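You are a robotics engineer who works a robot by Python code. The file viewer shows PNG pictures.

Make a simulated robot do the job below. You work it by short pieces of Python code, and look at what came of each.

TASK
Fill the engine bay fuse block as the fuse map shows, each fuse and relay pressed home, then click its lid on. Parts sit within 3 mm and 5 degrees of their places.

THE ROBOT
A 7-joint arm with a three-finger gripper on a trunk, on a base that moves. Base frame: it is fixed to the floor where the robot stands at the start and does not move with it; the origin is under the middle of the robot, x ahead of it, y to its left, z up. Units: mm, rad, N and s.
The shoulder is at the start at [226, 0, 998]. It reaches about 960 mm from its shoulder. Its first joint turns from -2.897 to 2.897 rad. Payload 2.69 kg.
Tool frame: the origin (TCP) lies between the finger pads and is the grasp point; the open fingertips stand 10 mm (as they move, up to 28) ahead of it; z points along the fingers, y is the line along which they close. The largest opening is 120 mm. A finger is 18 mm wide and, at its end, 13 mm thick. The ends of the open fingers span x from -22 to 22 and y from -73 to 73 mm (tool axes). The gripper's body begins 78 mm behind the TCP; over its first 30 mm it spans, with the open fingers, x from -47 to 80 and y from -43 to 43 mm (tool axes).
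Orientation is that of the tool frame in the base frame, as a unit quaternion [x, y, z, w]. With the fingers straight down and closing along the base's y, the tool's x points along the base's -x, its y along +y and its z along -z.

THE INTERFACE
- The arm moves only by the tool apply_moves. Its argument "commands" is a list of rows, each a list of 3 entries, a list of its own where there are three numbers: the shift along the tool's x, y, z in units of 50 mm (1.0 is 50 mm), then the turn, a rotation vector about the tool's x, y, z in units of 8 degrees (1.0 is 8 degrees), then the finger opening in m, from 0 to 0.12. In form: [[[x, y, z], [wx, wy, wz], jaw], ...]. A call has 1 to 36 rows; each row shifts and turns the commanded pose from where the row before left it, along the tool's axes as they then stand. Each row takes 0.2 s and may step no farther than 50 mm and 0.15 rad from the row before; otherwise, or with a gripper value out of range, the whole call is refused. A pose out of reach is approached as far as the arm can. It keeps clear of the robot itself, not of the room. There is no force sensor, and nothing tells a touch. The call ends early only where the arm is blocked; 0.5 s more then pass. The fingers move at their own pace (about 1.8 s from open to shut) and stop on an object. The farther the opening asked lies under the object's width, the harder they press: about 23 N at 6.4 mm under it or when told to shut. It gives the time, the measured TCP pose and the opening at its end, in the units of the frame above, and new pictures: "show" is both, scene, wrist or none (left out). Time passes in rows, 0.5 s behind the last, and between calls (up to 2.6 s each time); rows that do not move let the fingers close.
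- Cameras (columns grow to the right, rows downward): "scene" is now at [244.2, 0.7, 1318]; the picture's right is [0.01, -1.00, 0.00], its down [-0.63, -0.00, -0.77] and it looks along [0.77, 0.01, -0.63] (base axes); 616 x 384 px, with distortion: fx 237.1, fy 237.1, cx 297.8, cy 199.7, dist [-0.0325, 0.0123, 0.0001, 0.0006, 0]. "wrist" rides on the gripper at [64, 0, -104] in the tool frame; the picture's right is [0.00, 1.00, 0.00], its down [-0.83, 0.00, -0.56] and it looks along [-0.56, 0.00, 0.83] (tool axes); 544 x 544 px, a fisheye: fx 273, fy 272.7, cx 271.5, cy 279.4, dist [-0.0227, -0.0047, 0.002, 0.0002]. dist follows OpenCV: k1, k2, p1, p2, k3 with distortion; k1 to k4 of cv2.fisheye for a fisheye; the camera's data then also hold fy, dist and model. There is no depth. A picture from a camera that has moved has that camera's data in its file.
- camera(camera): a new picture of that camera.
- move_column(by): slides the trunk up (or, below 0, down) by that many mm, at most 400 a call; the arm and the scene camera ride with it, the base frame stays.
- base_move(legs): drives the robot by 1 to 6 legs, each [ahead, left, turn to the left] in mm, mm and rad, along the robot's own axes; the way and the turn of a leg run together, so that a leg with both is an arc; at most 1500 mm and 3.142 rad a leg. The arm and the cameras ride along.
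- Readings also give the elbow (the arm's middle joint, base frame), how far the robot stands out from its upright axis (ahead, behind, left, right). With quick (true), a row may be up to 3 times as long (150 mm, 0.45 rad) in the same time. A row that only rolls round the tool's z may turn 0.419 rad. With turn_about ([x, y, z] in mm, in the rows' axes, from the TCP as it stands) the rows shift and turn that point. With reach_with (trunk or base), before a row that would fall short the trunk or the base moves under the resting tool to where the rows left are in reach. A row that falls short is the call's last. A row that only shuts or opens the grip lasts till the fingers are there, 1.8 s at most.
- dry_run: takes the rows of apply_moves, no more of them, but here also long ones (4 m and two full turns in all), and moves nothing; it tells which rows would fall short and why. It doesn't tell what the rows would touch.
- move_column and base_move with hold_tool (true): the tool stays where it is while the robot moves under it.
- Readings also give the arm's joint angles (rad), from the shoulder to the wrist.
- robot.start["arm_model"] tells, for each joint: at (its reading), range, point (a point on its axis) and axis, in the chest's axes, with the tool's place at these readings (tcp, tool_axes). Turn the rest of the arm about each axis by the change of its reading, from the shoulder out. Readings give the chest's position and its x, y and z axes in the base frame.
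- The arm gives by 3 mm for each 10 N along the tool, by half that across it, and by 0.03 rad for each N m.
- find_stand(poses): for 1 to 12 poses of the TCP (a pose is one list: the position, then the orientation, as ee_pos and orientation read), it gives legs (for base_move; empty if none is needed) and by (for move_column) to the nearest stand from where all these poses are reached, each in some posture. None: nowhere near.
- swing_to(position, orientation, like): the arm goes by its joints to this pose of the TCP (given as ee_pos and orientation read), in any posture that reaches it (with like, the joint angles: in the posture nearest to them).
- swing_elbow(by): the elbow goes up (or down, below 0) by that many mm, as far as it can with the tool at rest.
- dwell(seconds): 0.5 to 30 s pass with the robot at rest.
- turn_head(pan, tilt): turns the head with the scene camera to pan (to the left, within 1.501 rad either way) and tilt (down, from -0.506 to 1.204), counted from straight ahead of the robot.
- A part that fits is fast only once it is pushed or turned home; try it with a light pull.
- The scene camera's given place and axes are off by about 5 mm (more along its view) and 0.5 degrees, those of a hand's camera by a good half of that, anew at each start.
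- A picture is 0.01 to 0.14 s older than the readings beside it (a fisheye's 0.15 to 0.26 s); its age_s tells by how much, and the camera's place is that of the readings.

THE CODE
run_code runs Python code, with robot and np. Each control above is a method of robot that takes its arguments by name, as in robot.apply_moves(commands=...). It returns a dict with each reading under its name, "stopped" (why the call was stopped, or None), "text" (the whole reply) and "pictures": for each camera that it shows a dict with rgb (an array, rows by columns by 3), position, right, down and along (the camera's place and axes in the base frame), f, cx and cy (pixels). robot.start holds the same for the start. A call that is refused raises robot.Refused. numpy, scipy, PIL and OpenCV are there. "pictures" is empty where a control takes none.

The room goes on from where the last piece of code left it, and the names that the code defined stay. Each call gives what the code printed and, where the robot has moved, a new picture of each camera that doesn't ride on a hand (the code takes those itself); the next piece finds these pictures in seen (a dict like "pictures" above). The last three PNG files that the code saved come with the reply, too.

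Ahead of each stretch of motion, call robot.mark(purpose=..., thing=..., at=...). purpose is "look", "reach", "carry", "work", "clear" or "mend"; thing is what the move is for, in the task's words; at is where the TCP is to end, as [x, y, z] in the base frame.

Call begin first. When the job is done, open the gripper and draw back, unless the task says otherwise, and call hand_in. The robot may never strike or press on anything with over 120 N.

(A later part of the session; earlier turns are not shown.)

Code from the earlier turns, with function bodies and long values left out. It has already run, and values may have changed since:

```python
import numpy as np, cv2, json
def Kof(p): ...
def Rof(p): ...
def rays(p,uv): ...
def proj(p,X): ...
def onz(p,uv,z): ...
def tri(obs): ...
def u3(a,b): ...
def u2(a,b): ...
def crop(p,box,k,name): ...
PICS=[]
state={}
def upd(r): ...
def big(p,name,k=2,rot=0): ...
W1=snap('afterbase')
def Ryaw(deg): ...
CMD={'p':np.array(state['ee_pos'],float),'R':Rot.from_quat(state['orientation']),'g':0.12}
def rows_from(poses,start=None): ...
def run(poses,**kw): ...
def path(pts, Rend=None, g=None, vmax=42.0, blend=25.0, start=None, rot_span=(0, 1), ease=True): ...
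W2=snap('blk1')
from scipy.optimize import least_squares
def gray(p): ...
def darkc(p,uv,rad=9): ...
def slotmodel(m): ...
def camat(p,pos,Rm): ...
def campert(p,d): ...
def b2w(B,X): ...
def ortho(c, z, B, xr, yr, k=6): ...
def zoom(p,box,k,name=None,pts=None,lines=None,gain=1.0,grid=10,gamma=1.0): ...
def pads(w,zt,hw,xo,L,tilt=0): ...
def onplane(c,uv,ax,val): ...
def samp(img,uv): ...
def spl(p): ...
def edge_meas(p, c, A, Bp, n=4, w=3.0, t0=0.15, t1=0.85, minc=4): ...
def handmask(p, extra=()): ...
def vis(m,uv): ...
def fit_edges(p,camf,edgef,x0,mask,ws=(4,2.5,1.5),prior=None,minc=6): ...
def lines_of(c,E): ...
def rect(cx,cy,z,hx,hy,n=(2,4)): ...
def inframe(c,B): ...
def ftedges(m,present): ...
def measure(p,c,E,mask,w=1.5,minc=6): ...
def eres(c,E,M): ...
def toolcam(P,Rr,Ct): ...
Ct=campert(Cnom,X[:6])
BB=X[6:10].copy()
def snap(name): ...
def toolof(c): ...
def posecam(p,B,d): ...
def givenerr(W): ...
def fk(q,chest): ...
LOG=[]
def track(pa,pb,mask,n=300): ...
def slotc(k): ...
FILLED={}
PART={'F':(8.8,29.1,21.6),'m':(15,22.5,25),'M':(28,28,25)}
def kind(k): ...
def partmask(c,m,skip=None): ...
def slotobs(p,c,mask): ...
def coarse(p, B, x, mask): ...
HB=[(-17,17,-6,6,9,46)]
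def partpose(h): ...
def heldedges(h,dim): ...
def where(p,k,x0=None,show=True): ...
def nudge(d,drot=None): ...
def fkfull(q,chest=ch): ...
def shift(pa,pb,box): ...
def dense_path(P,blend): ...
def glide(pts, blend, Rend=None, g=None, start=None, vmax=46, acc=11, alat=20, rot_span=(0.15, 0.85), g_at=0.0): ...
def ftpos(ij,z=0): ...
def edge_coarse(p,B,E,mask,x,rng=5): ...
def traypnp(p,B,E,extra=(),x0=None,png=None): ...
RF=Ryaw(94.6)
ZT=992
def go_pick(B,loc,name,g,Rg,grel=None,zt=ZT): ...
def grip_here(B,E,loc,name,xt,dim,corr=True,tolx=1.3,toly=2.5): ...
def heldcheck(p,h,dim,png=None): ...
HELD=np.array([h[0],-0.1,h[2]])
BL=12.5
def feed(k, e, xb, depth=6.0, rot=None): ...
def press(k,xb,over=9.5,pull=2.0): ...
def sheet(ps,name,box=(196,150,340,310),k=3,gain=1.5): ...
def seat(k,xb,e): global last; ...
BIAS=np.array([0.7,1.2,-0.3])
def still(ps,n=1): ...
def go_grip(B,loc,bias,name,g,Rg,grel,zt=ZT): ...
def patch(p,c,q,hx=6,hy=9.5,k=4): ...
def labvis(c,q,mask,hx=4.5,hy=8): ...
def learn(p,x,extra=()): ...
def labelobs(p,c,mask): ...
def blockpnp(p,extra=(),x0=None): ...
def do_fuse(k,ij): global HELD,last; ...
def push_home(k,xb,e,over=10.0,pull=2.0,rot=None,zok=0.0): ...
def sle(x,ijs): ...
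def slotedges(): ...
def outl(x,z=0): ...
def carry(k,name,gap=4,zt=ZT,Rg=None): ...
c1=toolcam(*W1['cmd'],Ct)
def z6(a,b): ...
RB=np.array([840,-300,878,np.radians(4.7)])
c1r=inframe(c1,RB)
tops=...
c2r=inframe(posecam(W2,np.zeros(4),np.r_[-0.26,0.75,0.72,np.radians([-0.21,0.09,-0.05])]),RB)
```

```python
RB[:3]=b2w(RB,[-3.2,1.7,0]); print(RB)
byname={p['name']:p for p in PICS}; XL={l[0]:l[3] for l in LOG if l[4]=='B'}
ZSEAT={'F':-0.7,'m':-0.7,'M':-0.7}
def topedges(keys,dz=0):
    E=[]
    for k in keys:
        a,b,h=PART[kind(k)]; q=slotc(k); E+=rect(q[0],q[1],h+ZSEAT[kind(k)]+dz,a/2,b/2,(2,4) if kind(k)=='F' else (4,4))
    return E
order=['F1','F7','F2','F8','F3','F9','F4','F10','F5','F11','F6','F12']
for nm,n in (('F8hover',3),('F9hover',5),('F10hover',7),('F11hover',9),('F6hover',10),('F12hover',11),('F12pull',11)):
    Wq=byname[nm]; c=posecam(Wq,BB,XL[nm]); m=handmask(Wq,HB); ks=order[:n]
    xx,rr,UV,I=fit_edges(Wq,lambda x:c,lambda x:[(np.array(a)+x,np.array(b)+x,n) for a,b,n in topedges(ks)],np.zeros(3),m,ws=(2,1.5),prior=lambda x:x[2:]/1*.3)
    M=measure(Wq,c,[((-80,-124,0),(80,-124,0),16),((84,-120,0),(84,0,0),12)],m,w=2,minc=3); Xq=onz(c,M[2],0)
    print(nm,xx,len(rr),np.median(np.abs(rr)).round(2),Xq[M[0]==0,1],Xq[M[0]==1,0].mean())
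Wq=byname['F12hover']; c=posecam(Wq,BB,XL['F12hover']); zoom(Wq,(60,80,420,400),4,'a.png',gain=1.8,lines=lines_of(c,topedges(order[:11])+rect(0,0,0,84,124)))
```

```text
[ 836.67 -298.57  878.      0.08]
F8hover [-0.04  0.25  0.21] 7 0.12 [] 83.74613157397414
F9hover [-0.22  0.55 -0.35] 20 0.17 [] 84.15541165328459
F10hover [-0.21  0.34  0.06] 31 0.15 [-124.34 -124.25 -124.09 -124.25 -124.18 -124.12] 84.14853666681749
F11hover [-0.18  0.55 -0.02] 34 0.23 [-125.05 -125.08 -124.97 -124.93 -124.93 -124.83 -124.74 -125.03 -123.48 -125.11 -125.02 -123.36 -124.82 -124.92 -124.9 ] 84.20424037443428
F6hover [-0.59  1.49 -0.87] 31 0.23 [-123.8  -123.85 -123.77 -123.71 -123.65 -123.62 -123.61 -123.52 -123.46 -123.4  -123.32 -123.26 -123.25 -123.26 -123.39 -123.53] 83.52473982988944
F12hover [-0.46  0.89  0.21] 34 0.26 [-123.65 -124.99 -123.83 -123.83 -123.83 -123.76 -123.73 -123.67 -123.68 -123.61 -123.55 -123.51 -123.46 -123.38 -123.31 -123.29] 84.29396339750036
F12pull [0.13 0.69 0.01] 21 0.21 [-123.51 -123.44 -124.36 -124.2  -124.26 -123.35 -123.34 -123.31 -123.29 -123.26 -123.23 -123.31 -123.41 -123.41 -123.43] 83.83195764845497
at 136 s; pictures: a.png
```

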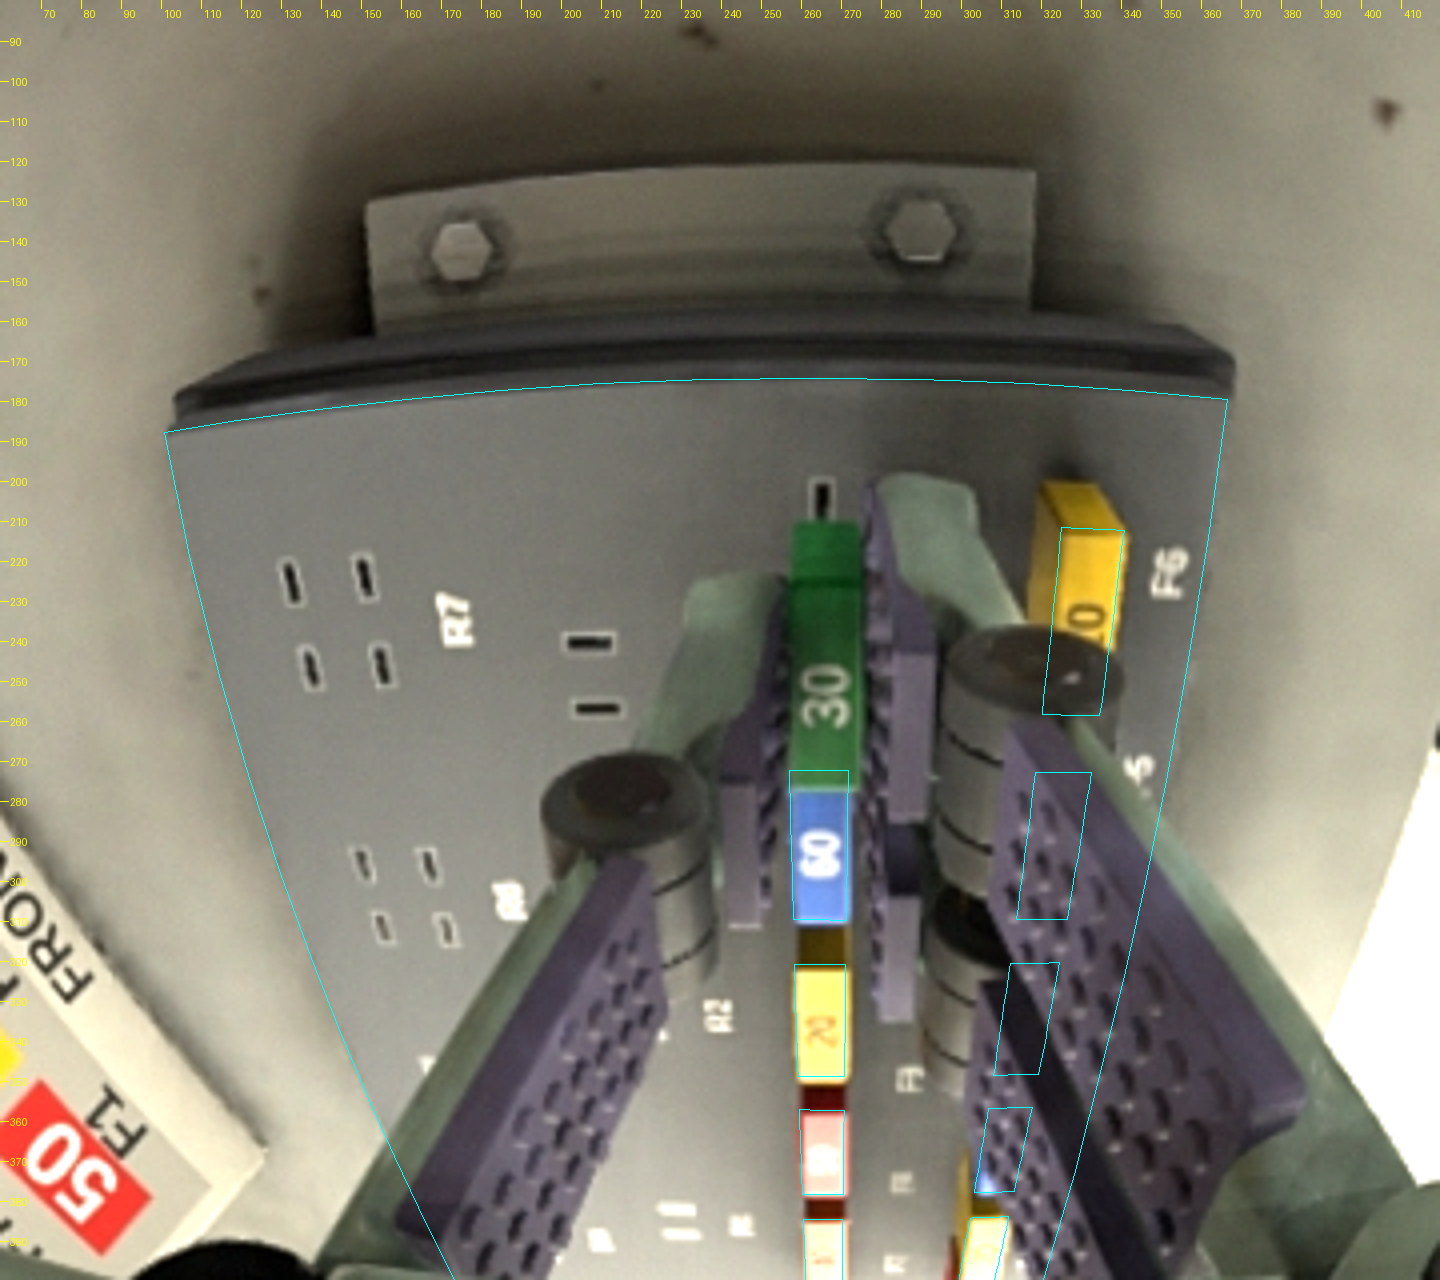

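```python
ZSEAT={'F':-0.1,'m':-0.1,'M':-0.1}
def blockpnp(p,extra=(),x0=None):
    hm=handmask(p,extra); x=np.zeros(6) if x0 is None else x0.copy()
    if len(FILLED)<15: x=coarse(p,BB,x,partmask(posecam(p,BB,x),hm))
    for it,wd in enumerate((3,2,1.5)):
        c=posecam(p,BB,x); m=partmask(c,hm); Xs,Us=slotobs(p,c,m); Xl,Ul=labelobs(p,c,m)
        X3=np.r_[Xs.reshape(-1,3),Xl]; UV=np.r_[Us.reshape(-1,2),Ul]; w=np.r_[np.full(len(Xs),.6),np.full(len(Xl),1.2)][:,None]
        C=c['position']; ks=[k for k in FILLED if np.hypot(*(slotc(k)-C)[:2])<1.1*C[2]]
        E=topedges(ks)+[((84,-120,0),(84,120,0),16)]+([((-80,-123.6,0),(80,-123.6,0),12)] if C[1]<-128 else [])
        M=measure(p,c,E,hm,w=wd,minc=5)
        def res(x):
            c=posecam(p,BB,x)
            return np.r_[((proj(c,X3)-UV)*w).ravel(),0.35*eres(c,E,M) if len(M[0]) else [],(x[3:]-np.radians([-.05,0,.25]))/0.003*.15]
        f=least_squares(res,x,loss='soft_l1',f_scale=.2,x_scale='jac'); x=f.x
    return x,proj(posecam(p,BB,x),X3)-UV,X3,UV
del FILLED['F12']; where(byname['F12hover'],'F12',XL['F12hover']); where(byname['F12pull'],'F12',XL['F12pull']); FILLED['F12']='g'
BIAS=np.array([-0.8,1.9,2.0])
RT={(0,2):'black',(0,1):'white',(0,0):'grey',(1,2):'brown',(1,1):'grey',(1,0):'white',(2,2):'purple'}
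MR=np.array([60,58,95,92,15,22.5,25,28,28,25.])
def rtpos(ij,z=0,m=None):
    m=MR if m is None else m; return np.array([(ij[0]-1)*m[0],(ij[1]-1)*m[1],z])
def rtedges(m,present):
    E=[]
    for ij,col in present.items():
        T,L,H=m[4:7] if col in('white','brown') else m[7:10]; cx,cy,_=rtpos(ij,0,m)
        E+=rect(cx,cy,H,T/2,L/2,(3,4)); E.append(((cx-T/2,cy-L/2,0),(cx+T/2,cy-L/2,0),3))
    return E+rect(0,0,0,m[2],m[3],(16,16))
tgt=b2w(RB,rtpos((0,1),60))-BIAS*[1,1,0.5]; P0=CMD['p'].copy()
robot.mark(purpose='clear',thing='let go of the fuse in F12',at=[float(v) for v in P0])
run([(P0,CMD['R'],0.022)])
robot.mark(purpose='reach',thing='white relay for R1',at=[float(tgt[0]),float(tgt[1]),912])
run(glide([[P0[0],P0[1],977],[tgt[0],tgt[1],970],tgt],[(20,35),(40,22)],RF,0.030,g_at=0.2)); upd(robot.dwell(seconds=0.5))
WR=snap('relayhover'); big(WR,'w.png'); print(state['joint angles'],state['elbow'])
mR=handmask(WR); x=edge_coarse(WR,RB,rtedges(MR,RT),mR,np.r_[BIAS,0,0,0]); print(x)
def mk(x): return np.r_[60,x[6:15]]
x,rr,UV,I=fit_edges(WR,lambda x:posecam(WR,RB,x[:6]),lambda x:rtedges(mk(x),RT),np.r_[x,MR[1:]],mR,ws=(5,3,2,1.5),prior=lambda x:np.r_[(x[3:6]-np.radians([0,0,.15]))/0.003*.3,(x[6:]-MR[1:])/3*.3])
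print(x[:3],np.degrees(x[3:6]),mk(x),np.median(np.abs(rr)),len(rr)); xR=x
zoom(WR,(30,40,400,400),4,'a.png',pts=UV,lines=lines_of(posecam(WR,RB,x[:6]),rtedges(mk(x),RT)),gain=1.2)
```

```text
F12hover pose err [-0.68  2.07  1.52] [-0.02 -0.1   0.23] n 6 rms [0.22 0.2 ] | tip off [-0.96  0.53  5.82] body z 18.32 rot [-0.03 -0.1   0.05]
F12pull pose err [-1.03  1.88 -1.55] [-0.04 -0.04  0.12] n 6 rms [0.08 0.36] | tip off [ -0.09  -0.07 -13.29] body z -0.79 rot [-0.05 -0.04 -0.06]
t 137.1 rows 1 cmd [794.93 -77.   938.7 ] ee [793.7, -77.7, 941.4] err [-1.23 -0.7   2.7 ] rot err [ 0.08 -0.08 -0.14] grip 22.5 stopped None
t 139.8 rows 11 cmd [ 777.67 -305.38  937.  ] ee [776.9, -306.7, 940.4] err [-0.77 -1.32  3.4 ] rot err [ 0.08 -0.08  0.02] grip 30.3 stopped None
[-0.25, 1.904, 1.309, 1.972, 1.164, 1.669, -0.297] [822.1, 49.2, 1125.6]
[ 0.36 -0.01  2.    0.    0.    0.  ]
[ 0.05 -0.61  1.87] [ 0.33 -0.11  0.15] [60.   58.65 95.08 90.04 15.2  22.65 24.48 27.84 27.46 25.14] 0.19813776718156723 129
at 140 s; pictures: scene, w.png, a.png
```

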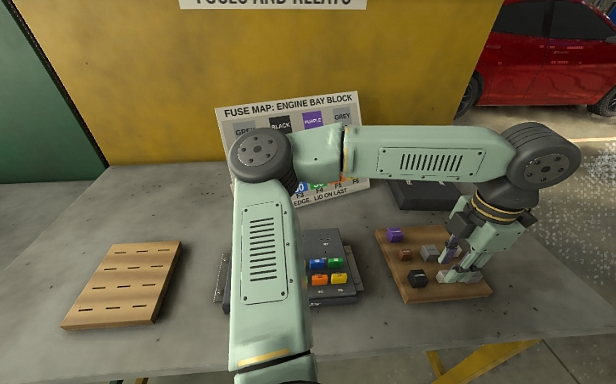

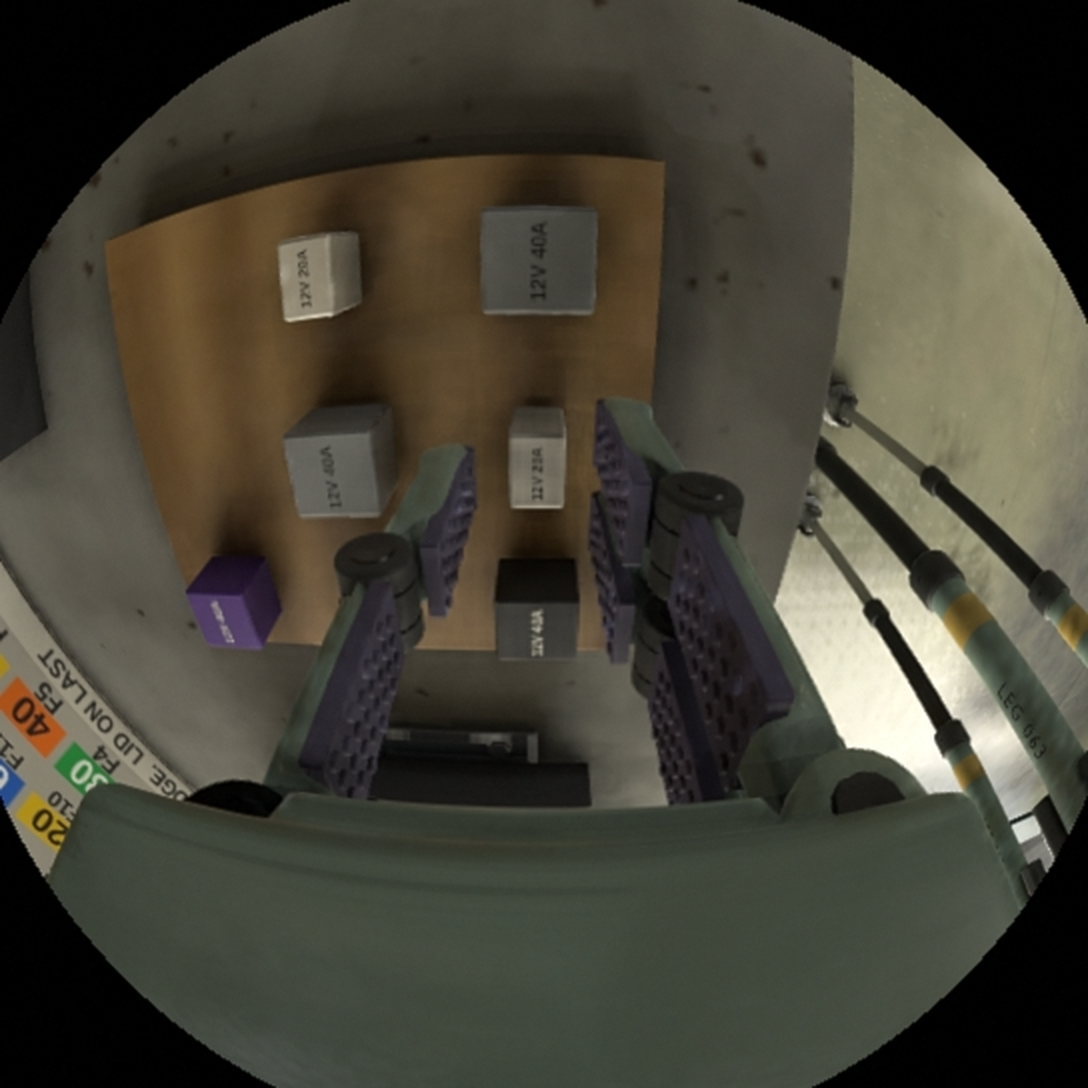

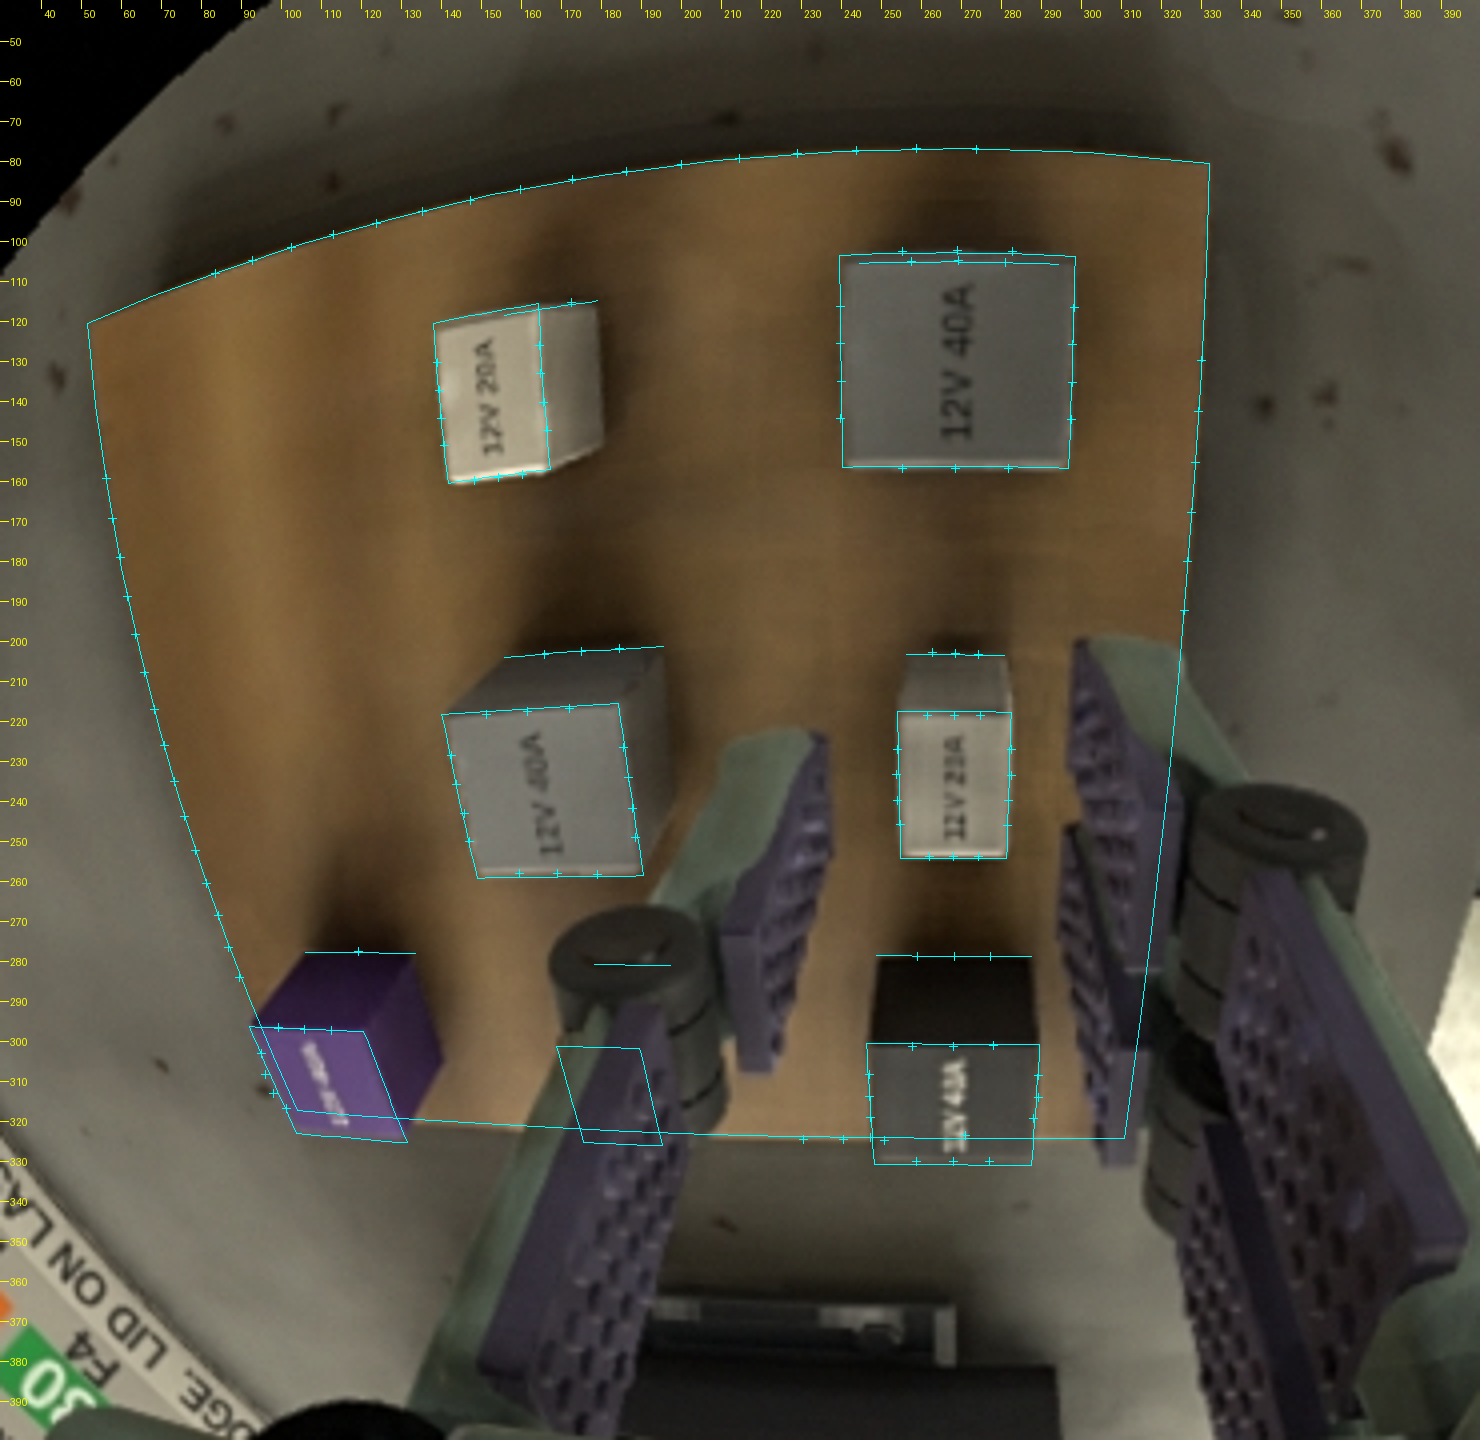

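```python
MR=np.array([60,58.55,95,90,15.2,22.6,24.6,27.8,27.6,25.1]); PART['m']=(15.2,22.6,24.6); PART['M']=(27.8,27.6,25.1)
xR,Pt,Rt=traypnp(WR,RB,rtedges(MR,RT),(),xR[:6]); RBIAS=xR[:3].copy()
def hbox(dim,z1=46): return [(-dim[1]/2-3,dim[1]/2+3,-dim[0]/2-1.5,dim[0]/2+1.5,6,z1)]
ij=(0,1); k='R1'; dim=PART['m']
tgt=b2w(RB,rtpos(ij,34))-RBIAS
run(still(glide([tgt],[],RF,acc=9))+[(tgt,RF,0.0)]); del RT[ij]
W=snap('grip'+k); x,Pt,Rt=traypnp(W,RB,rtedges(MR,RT),hbox(dim,37),np.r_[RBIAS,0,0,0],png='t.png')
h=Rt.inv().apply(rtpos(ij)-Pt); print('held by tray',h); heldcheck(W,h,dim)
assert 13<state['grip_width']<17 and abs(h[0])<3
HELD=np.array([h[0],-0.1,h[2]]); HB=hbox(dim); BL=12.0
def carry(k,name,gap=4,zt=ZT,Rg=None):
    Rg=Rg or RF
    tgt=b2w(BB,slotc(k)+[0,0,gap+BL])-Rg.apply(HELD)-BIAS; P0=CMD['p'].copy()
    robot.mark(purpose='carry',thing=name+' to '+k,at=[float(v) for v in tgt-[0,0,gap+BL]])
    run(glide([[P0[0],P0[1],zt],[tgt[0],tgt[1],zt+3],tgt],[(42,40),(35,20)],Rg))
    return upd(robot.dwell(seconds=0.5))
carry(k,'white relay',gap=5,zt=994); W=snap(k+'hover'); hc=heldcheck(W,HELD,dim,'a.png'); xb,e,rot=where(W,k,np.r_[BIAS,0,0,0])
S8=robot.camera(camera='scene')['pictures']['scene']; zoom(S8,(370,220,500,310),8,'b.png')
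```

```text
relayhover pose err [ 0.06 -0.49  1.72] [ 0.28 -0.14  0.15] n 132 med 0.21 tool [-59.34  -2.45  60.72]
t 142.1 rows 6 cmd [ 776.81 -302.99  910.28] ee [776.2, -303.2, 911.6] err [-0.61 -0.21  1.32] rot err [-0.08 -0.08  0.02] grip 15.6 stopped None
gripR1 pose err [0.74 0.19 1.43] [ 0.22 -0.14  0.14] n 105 med 0.16 tool [-59.27   0.62  33.71]
held by tray [ 0.74  0.82 33.71]
centre x by edges / side y: {'near bottom': 0.89, 'near top': -0.39, 'far top': 1.26, 'left': 6.99, 'right': -7.14}
t 145.9 rows 17 cmd [817.38  97.14 952.66] ee [816.9, 97.7, 954.4] err [-0.48  0.56  1.74] rot err [-0.08 -0.08  0.02] grip 15.6 stopped None
centre x by edges / side y: {'near bottom': 0.93, 'near top': -0.34, 'far top': 1.06, 'left': 7.28, 'right': -7.72}
R1hover pose err [0.01 2.12 2.3 ] [-0.02 -0.18  0.22] n 19 rms [0.06 0.16] | tip off [0.97 0.13 5.3 ] body z 17.3 rot [-0.03 -0.18  0.04]
at 146 s; pictures: scene, t.png, a.png, b.png
```

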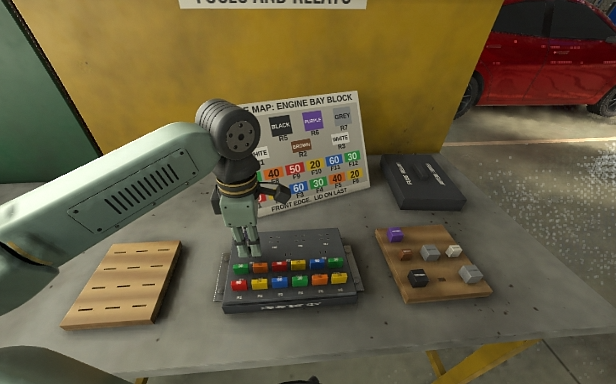

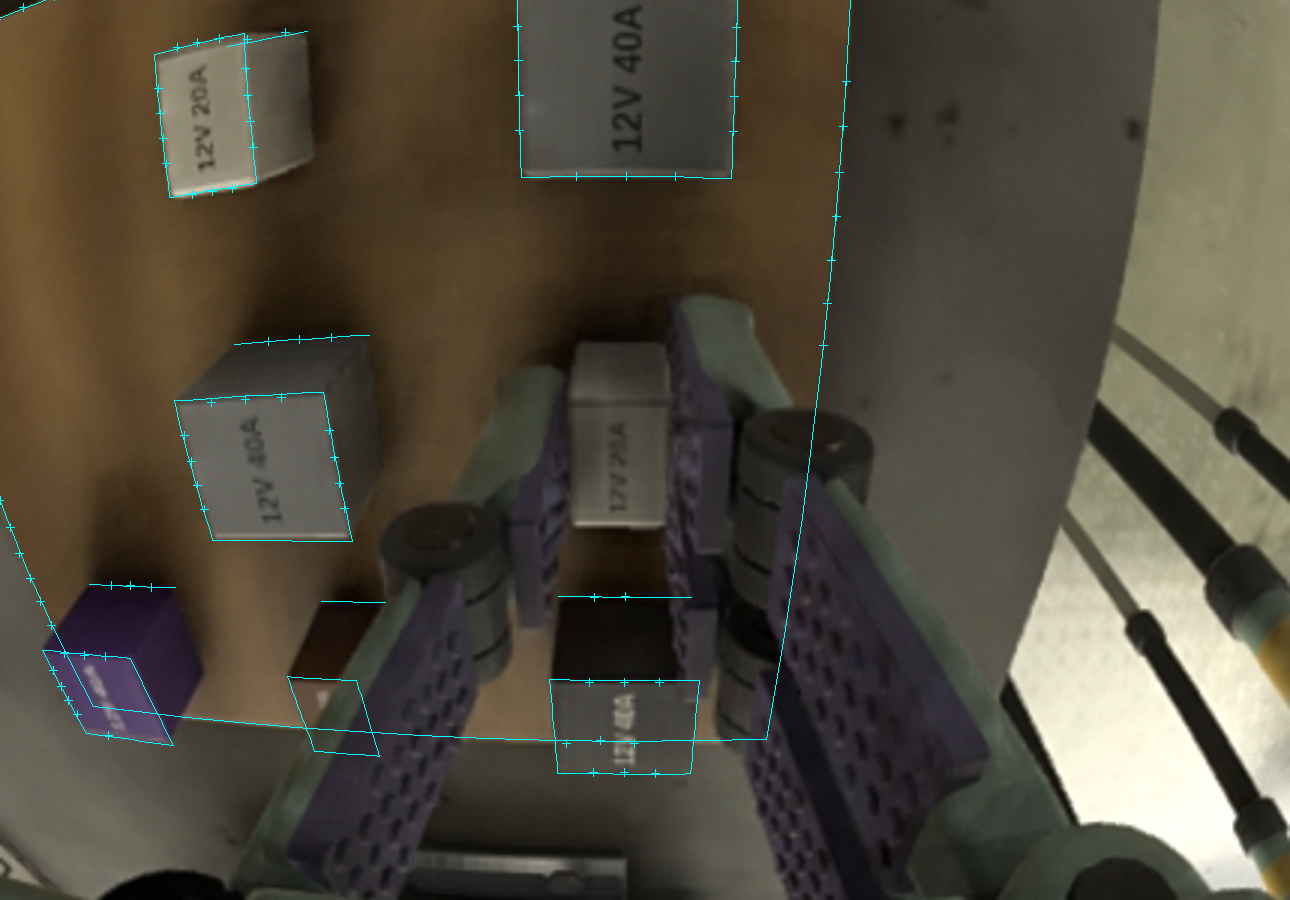

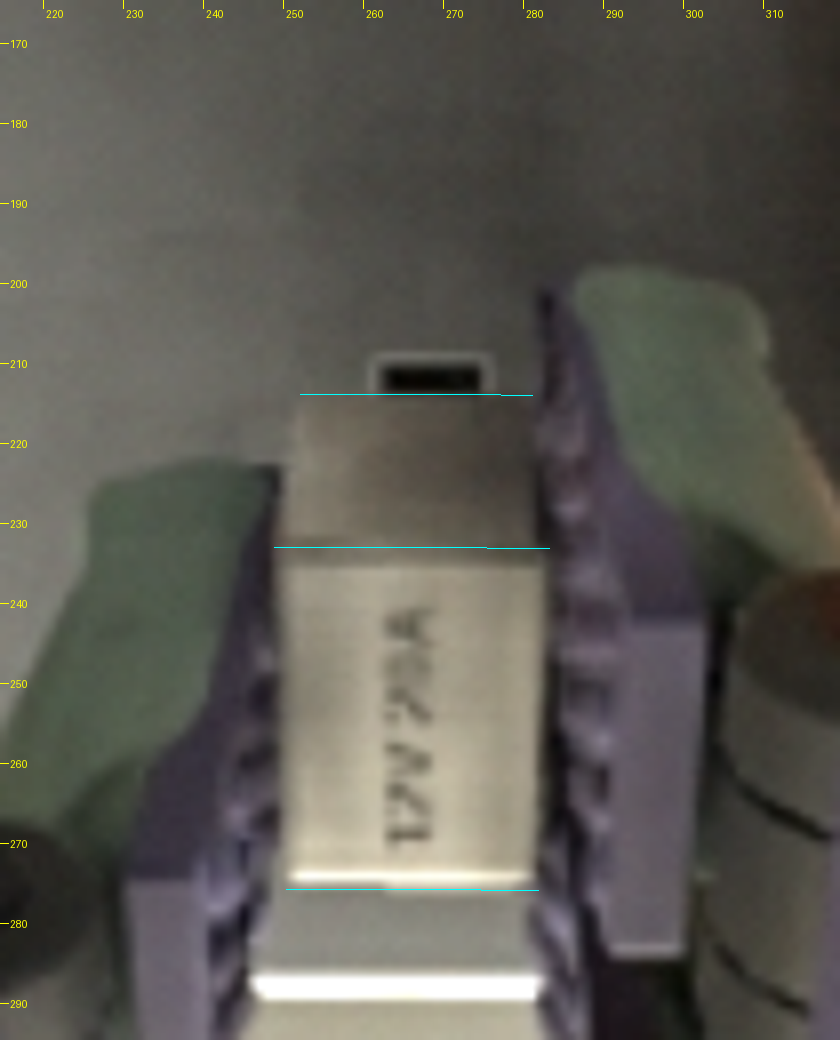

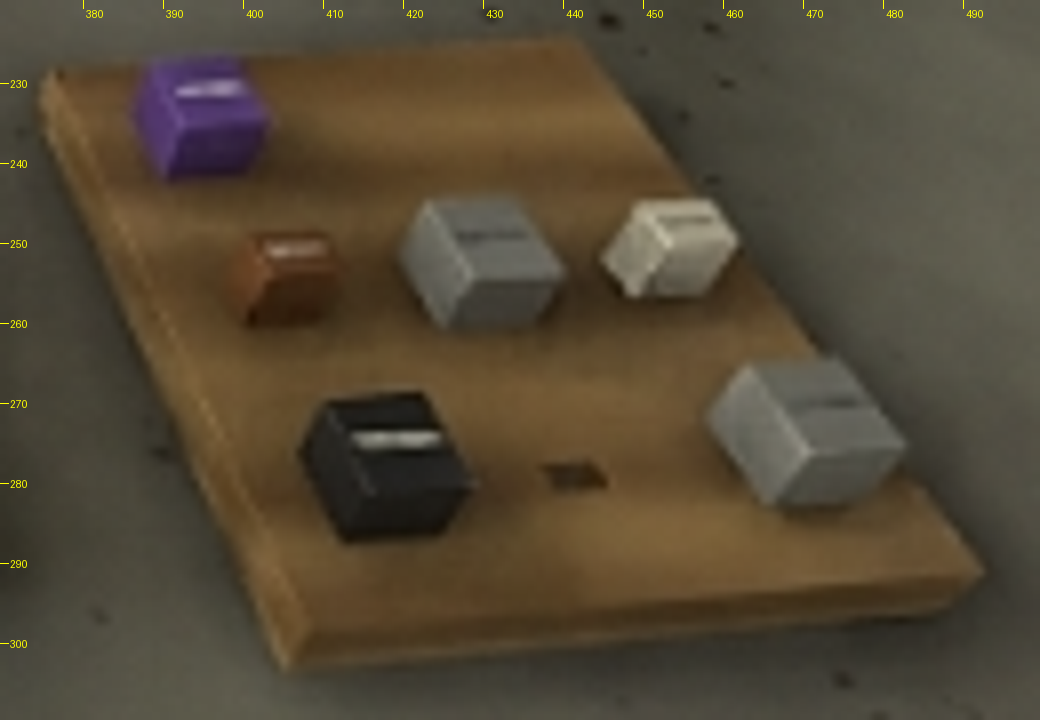

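```python
robot.mark(purpose='work',thing='feed the white relay into R1',at=[816.5,97,936])
e[0]+=0.1
xb,e,rot=feed('R1',e,xb,depth=6.5); heldcheck(PICS[-1],HELD,dim,'a.png')
```

```text
t 147.3 rows 3 cmd [816.33  96.92 940.86] ee [815.6, 97.2, 945.3] err [-0.73  0.28  4.44] rot err [ 0.01 -0.16  0.02] grip 15.6 stopped None
R1in pose err [0.1  2.51 6.34] [-0.05 -0.21  0.27] n 18 rms [0.05 0.13] | tip off [ 0.05  0.35 -2.47] body z 9.53 rot [-0.07 -0.21  0.09]
centre x by edges / side y: {'near bottom': 0.99, 'near top': 0.67, 'far top': 1.28, 'left': 7.16, 'right': -7.71}
at 147 s; pictures: scene, a.png
```

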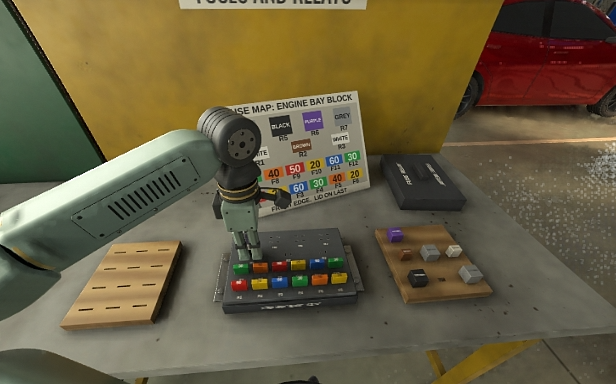

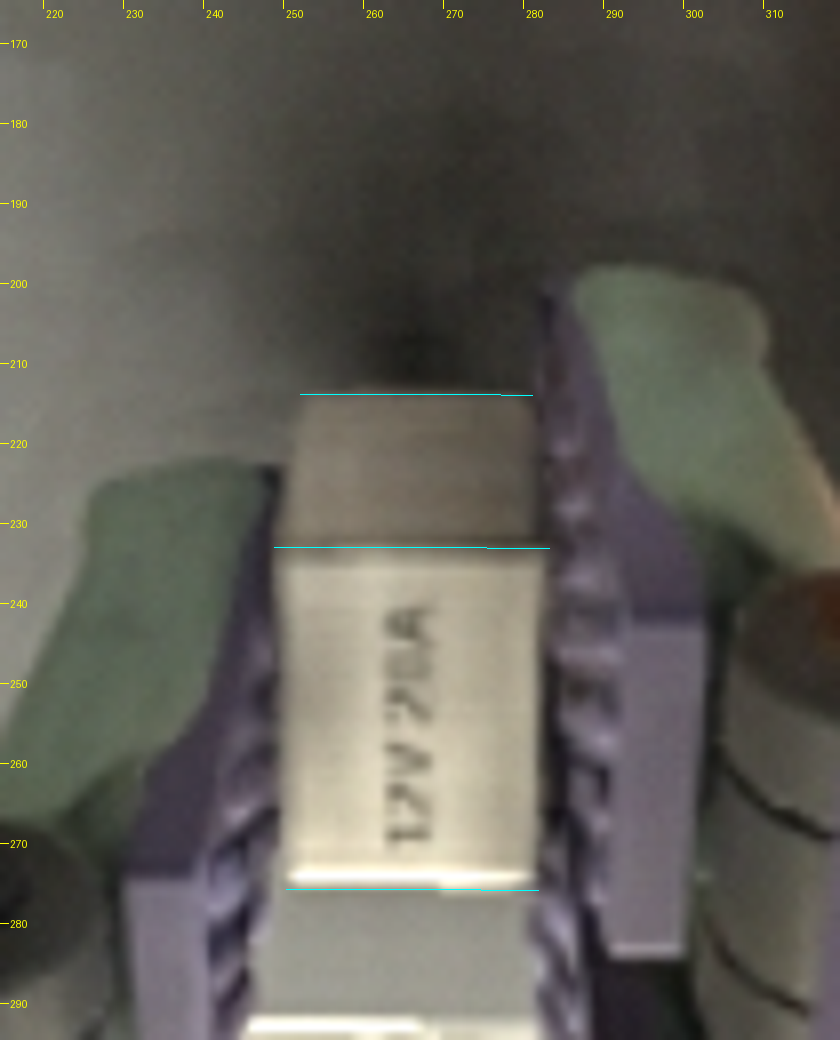

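```python
zs=BB[2]+HELD[2]-0.6-BIAS[2]; P=CMD['p'].copy(); P[2]=zs-8.5
robot.mark(purpose='work',thing='press the white relay home in R1',at=[float(P[0]),float(P[1]),float(zs)])
r=run(path([P],CMD['R'],vmax=5,ease=False)); upd(robot.dwell(seconds=0.5))
W=snap('R1press'); x=xb.copy(); x[2]=11; xb,e,rot=where(W,'R1',x); heldcheck(W,HELD,dim,'a.png')
```

```text
t 148.1 rows 3 cmd [816.33  96.92 926.56] ee [816.6, 97.5, 937.7] err [ 0.27  0.58 11.14] rot err [ 0.02 -0.49  0.18] grip 15.6 stopped None
R1press pose err [-0.23  2.47 10.49] [ 0.01 -0.42  0.31] n 16 rms [0.06 0.14] | tip off [ -0.11   0.37 -12.61] body z -0.61 rot [-0.02 -0.42  0.13]
centre x by edges / side y: {'near bottom': 0.89, 'near top': -0.3, 'far top': 1.04, 'left': 7.16, 'right': -7.77}
at 149 s; pictures: scene, a.png
```

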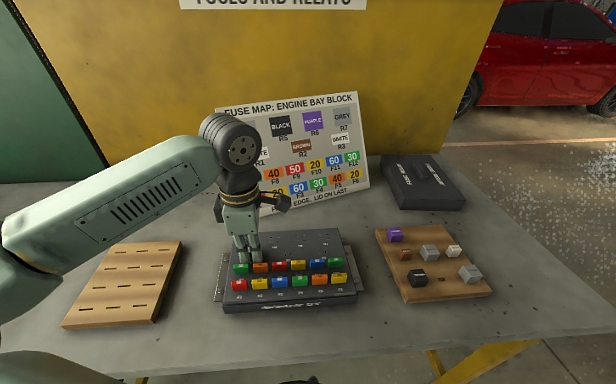

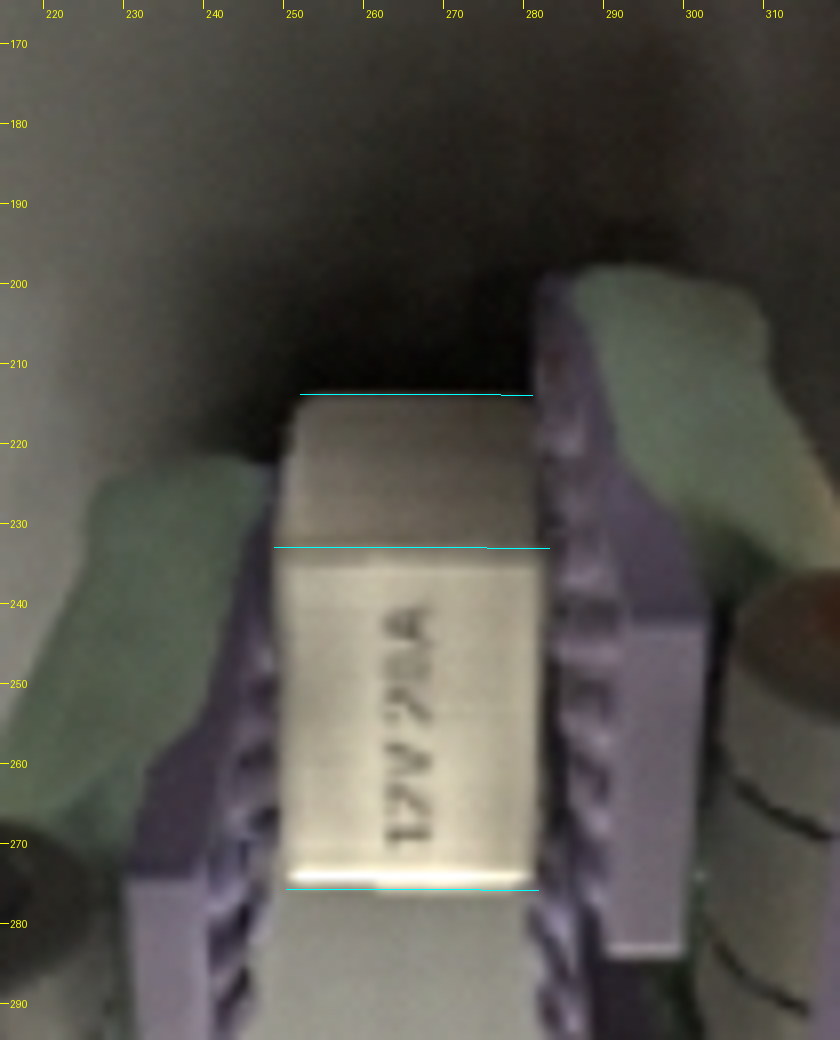

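```python
def lightpull(k,zs,zprev,zr,xb):
    P=CMD['p'].copy(); P[2]=zs+2.5
    robot.mark(purpose='work',thing='light pull on '+k,at=[float(v) for v in P])
    r=run(path([P],CMD['R'],vmax=6.5,ease=False))
    W=snap(k+'pull'); x=xb.copy(); x[2]=BIAS[2]-2.5; x2,e2,_=where(W,k,x); z2=e2[2]+BL
    print('rise in the pull: picture',round(z2-zprev,2),'reading',round(r['ee_pos'][2]-zr,2))
    return z2<0.2 and z2-zprev<0.5 and r['ee_pos'][2]-zr<0.9
def push_home(k,xb,e,over=9.0):
    zs=CMD['p'][2]-e[2]-BL-0.6
    P1,Rn=nudge([-e[0],-e[1],0]); P1[2]=min(P1[2],zs+BL+2.5); P=P1.copy(); P[2]=zs-over
    robot.mark(purpose='work',thing='press the relay home in '+k,at=[float(P[0]),float(P[1]),float(zs)])
    n=int(np.ceil((P1[2]-4-P[2])/5.5))
    r=run([(P1,Rn,0.0)]+[(np.r_[P[:2],z],Rn,0.0) for z in np.linspace(P1[2]-4,P[2],n+1)]); r=upd(robot.dwell(seconds=0.5))
    W=snap(k+'press'); x=xb.copy(); x[2]+=over; x1,e1,_=where(W,k,x); z1=e1[2]+BL; heldcheck(W,HELD,PART[kind(k)])
    if z1>0.3: print('NOT SEATED'); return False
    return lightpull(k,zs,z1,r['ee_pos'][2],xb)
RMAP={'R1':'white','R2':'brown','R3':'white','R4':'grey','R5':'black','R6':'purple','R7':'grey'}
def fetch_relay(k,ij):
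    global HELD,HB,last,RBIAS
    assert RT[ij]==RMAP[k]; nm=RMAP[k]+' relay'; dim=PART[kind(k)]
    go_grip(RB,rtpos(ij,34),RBIAS,nm+' for '+k,(dim[0]+14)/1000,RF,(state['grip_width']+8)/1000,zt=994); del RT[ij]
    W=snap('grip'+k); x,Pt,Rt=traypnp(W,RB,rtedges(MR,RT),hbox(dim,37),np.r_[RBIAS,0,0,0],png='t.png')
    h=Rt.inv().apply(rtpos(ij)-Pt); print('held by tray',h)
    if abs(state['grip_width']-dim[0]-0.4)>1.5 or abs(h[0])>3 or not 31<h[2]<37: print('STOP grip'); return False
    HELD=np.array([h[0],-0.2,h[2]]); HB=hbox(dim); RBIAS=(RBIAS+x[:3])/2
    carry(k,nm,zt=994); W=snap(k+'hover'); hc=heldcheck(W,HELD,dim); xb,e,rot=where(W,k,np.r_[BIAS,0,0,0]); last=(xb,e); learn(W,xb,HB)
    if abs(hc.get('near bottom',99)-HELD[0])>0.9 or e[2]<1 or max(abs(e[0]),abs(e[1]))>1.8: print('STOP held'); sheet(PICS[-2:],'a.png'); return False
    e[1]-=0.5*(hc['near bottom']-0.15-HELD[0])+0.2
    BIAS[:]=(BIAS+xb[:3])/2
    return True
def do_relay(k,ij):
    n0=len(PICS)
    if not fetch_relay(k,ij): return False
    ok=push_home(k,*last); sheet(PICS[n0:],'a.png',k=2)
    if ok: FILLED[k]=RMAP[k]
    return ok
ok=lightpull('R1',zs,e[2]+BL,r['ee_pos'][2],xb); print(ok)
if ok:
    FILLED['R1']='white'; RBIAS=np.array([0.6,0.1,1.5]); BIAS=np.array([-0.2,2.2,2.2]); print(do_relay('R2',(1,2)))
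```

```text
t 149.2 rows 2 cmd [816.33  96.92 937.56] ee [816.9, 97.6, 937.7] err [0.57 0.68 0.14] rot err [ 0.08 -0.08  0.02] grip 15.6 stopped None
R1pull pose err [-0.12  2.47 -0.43] [ 0.03 -0.25  0.31] n 15 rms [0.05 0.14] | tip off [ -0.14   0.39 -12.53] body z -0.53 rot [ 0.01 -0.25  0.13]
rise in the pull: picture 0.08 reading 0.0
True
t 150.0 rows 1 cmd [816.33  96.92 937.56] ee [815.6, 96.8, 940.1] err [-0.73 -0.12  2.54] rot err [ 0.08 -0.08  0.02] grip 23.8 stopped None
t 154.3 rows 17 cmd [ 831.27 -240.31  910.5 ] ee [830.4, -241.8, 913.1] err [-0.87 -1.49  2.6 ] rot err [ 0.01 -0.16  0.18] grip 15.6 stopped None
gripR2 pose err [-0.02  0.52  2.03] [ 0.3  -0.26  0.26] n 72 med 0.16 tool [-0.59 59.02 34.53]
held by tray [ 0.64 -0.41 34.53]
t 157.4 rows 14 cmd [823.03  21.   952.29] ee [821.5, 21.0, 953.6] err [-1.53  0.    1.31] rot err [ 0.01 -0.16  0.18] grip 15.6 stopped None
centre x by edges / side y: {'near bottom': 2.0, 'near top': -0.3, 'far top': 0.74, 'left': 7.19, 'right': -7.11}
R2hover pose err [-0.55  2.35  1.75] [ 0.12 -0.5   0.28] n 16 rms [0.08 0.08] | tip off [0.08 0.24 3.55] body z 15.55 rot [ 0.07 -0.51  0.1 ]
STOP held
False
at 158 s; pictures: scene, t.png, a.png
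```

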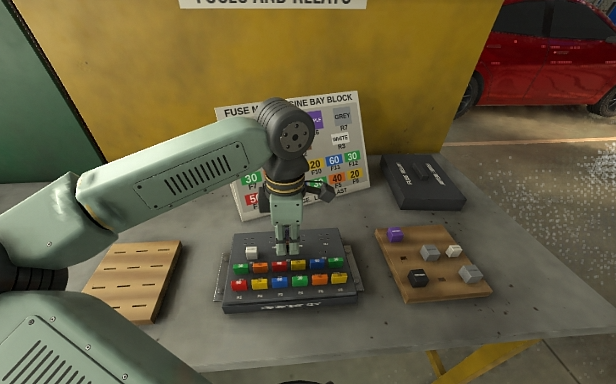

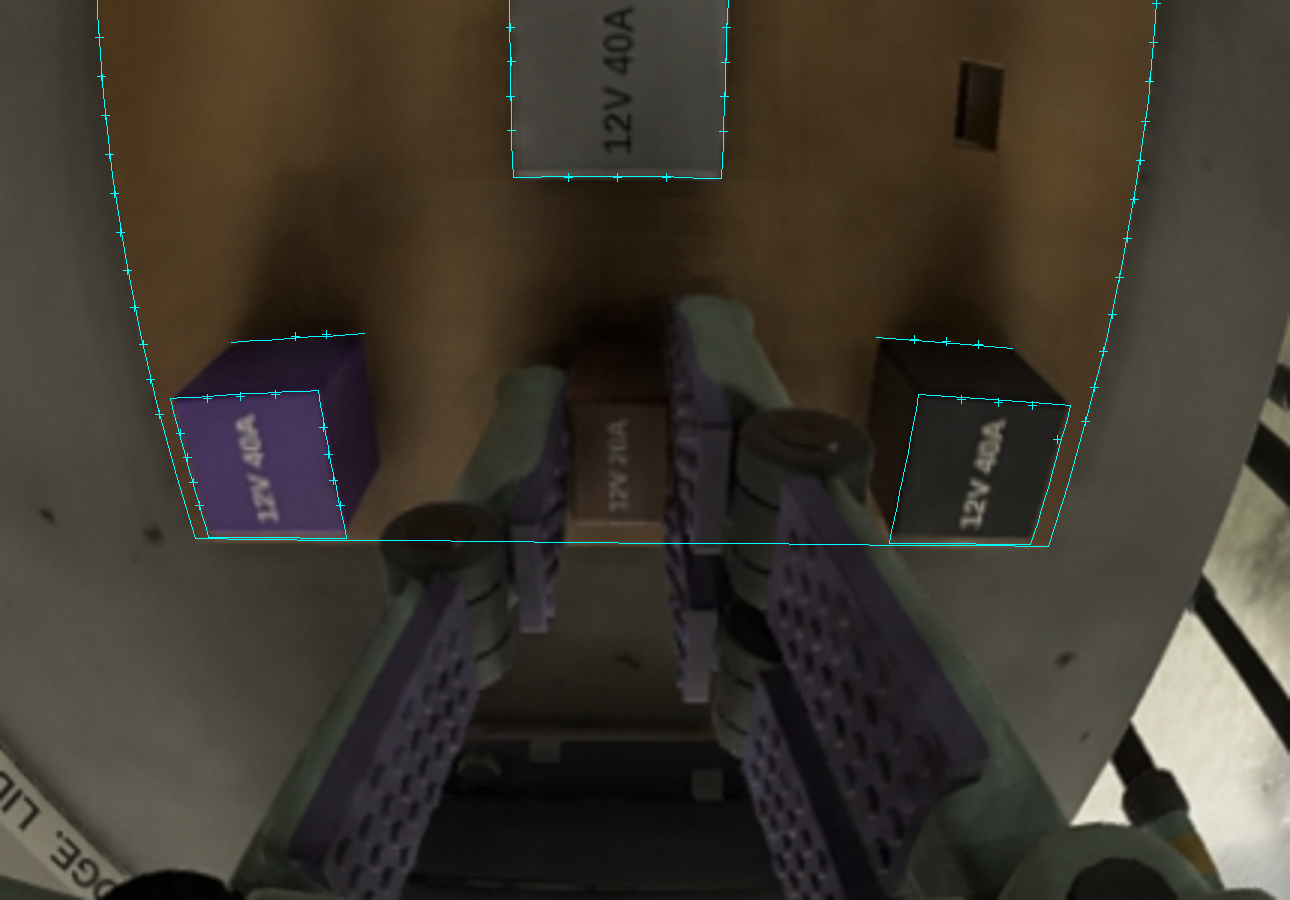

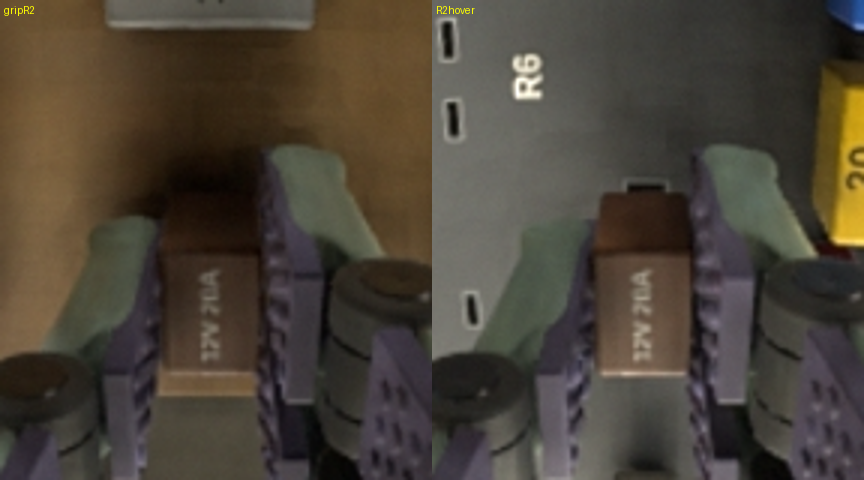

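```python
xb,e=last; e=e.copy(); e[1]-=0.2
ok=push_home('R2',xb,e); print(ok); sheet(PICS[-3:],'a.png')
if ok: FILLED['R2']='brown'
```

```text
t 159.3 rows 6 cmd [822.95  20.95 927.13] ee [821.7, 20.9, 937.6] err [-1.25 -0.05 10.47] rot err [ 0.26 -0.4   0.18] grip 15.6 stopped None
R2press pose err [-0.52  2.46 10.77] [ 0.19 -0.59  0.37] n 14 rms [0.1  0.09] | tip off [  0.12   0.36 -12.58] body z -0.58 rot [ 0.14 -0.6   0.19]
centre x by edges / side y: {'near bottom': 0.7, 'near top': -0.28, 'far top': 0.72, 'left': 7.11, 'right': -7.13}
t 160.5 rows 2 cmd [822.95  20.95 938.63] ee [821.9, 20.9, 937.7] err [-1.05 -0.05 -0.93] rot err [ 0.25 -0.07  0.18] grip 15.6 stopped None
R2pull pose err [-0.43  2.47 -0.7 ] [ 0.19 -0.46  0.36] n 14 rms [0.1  0.08] | tip off [  0.1    0.37 -12.55] body z -0.55 rot [ 0.16 -0.48  0.18]
rise in the pull: picture 0.03 reading 0.1
True
at 161 s; pictures: scene, a.png
```

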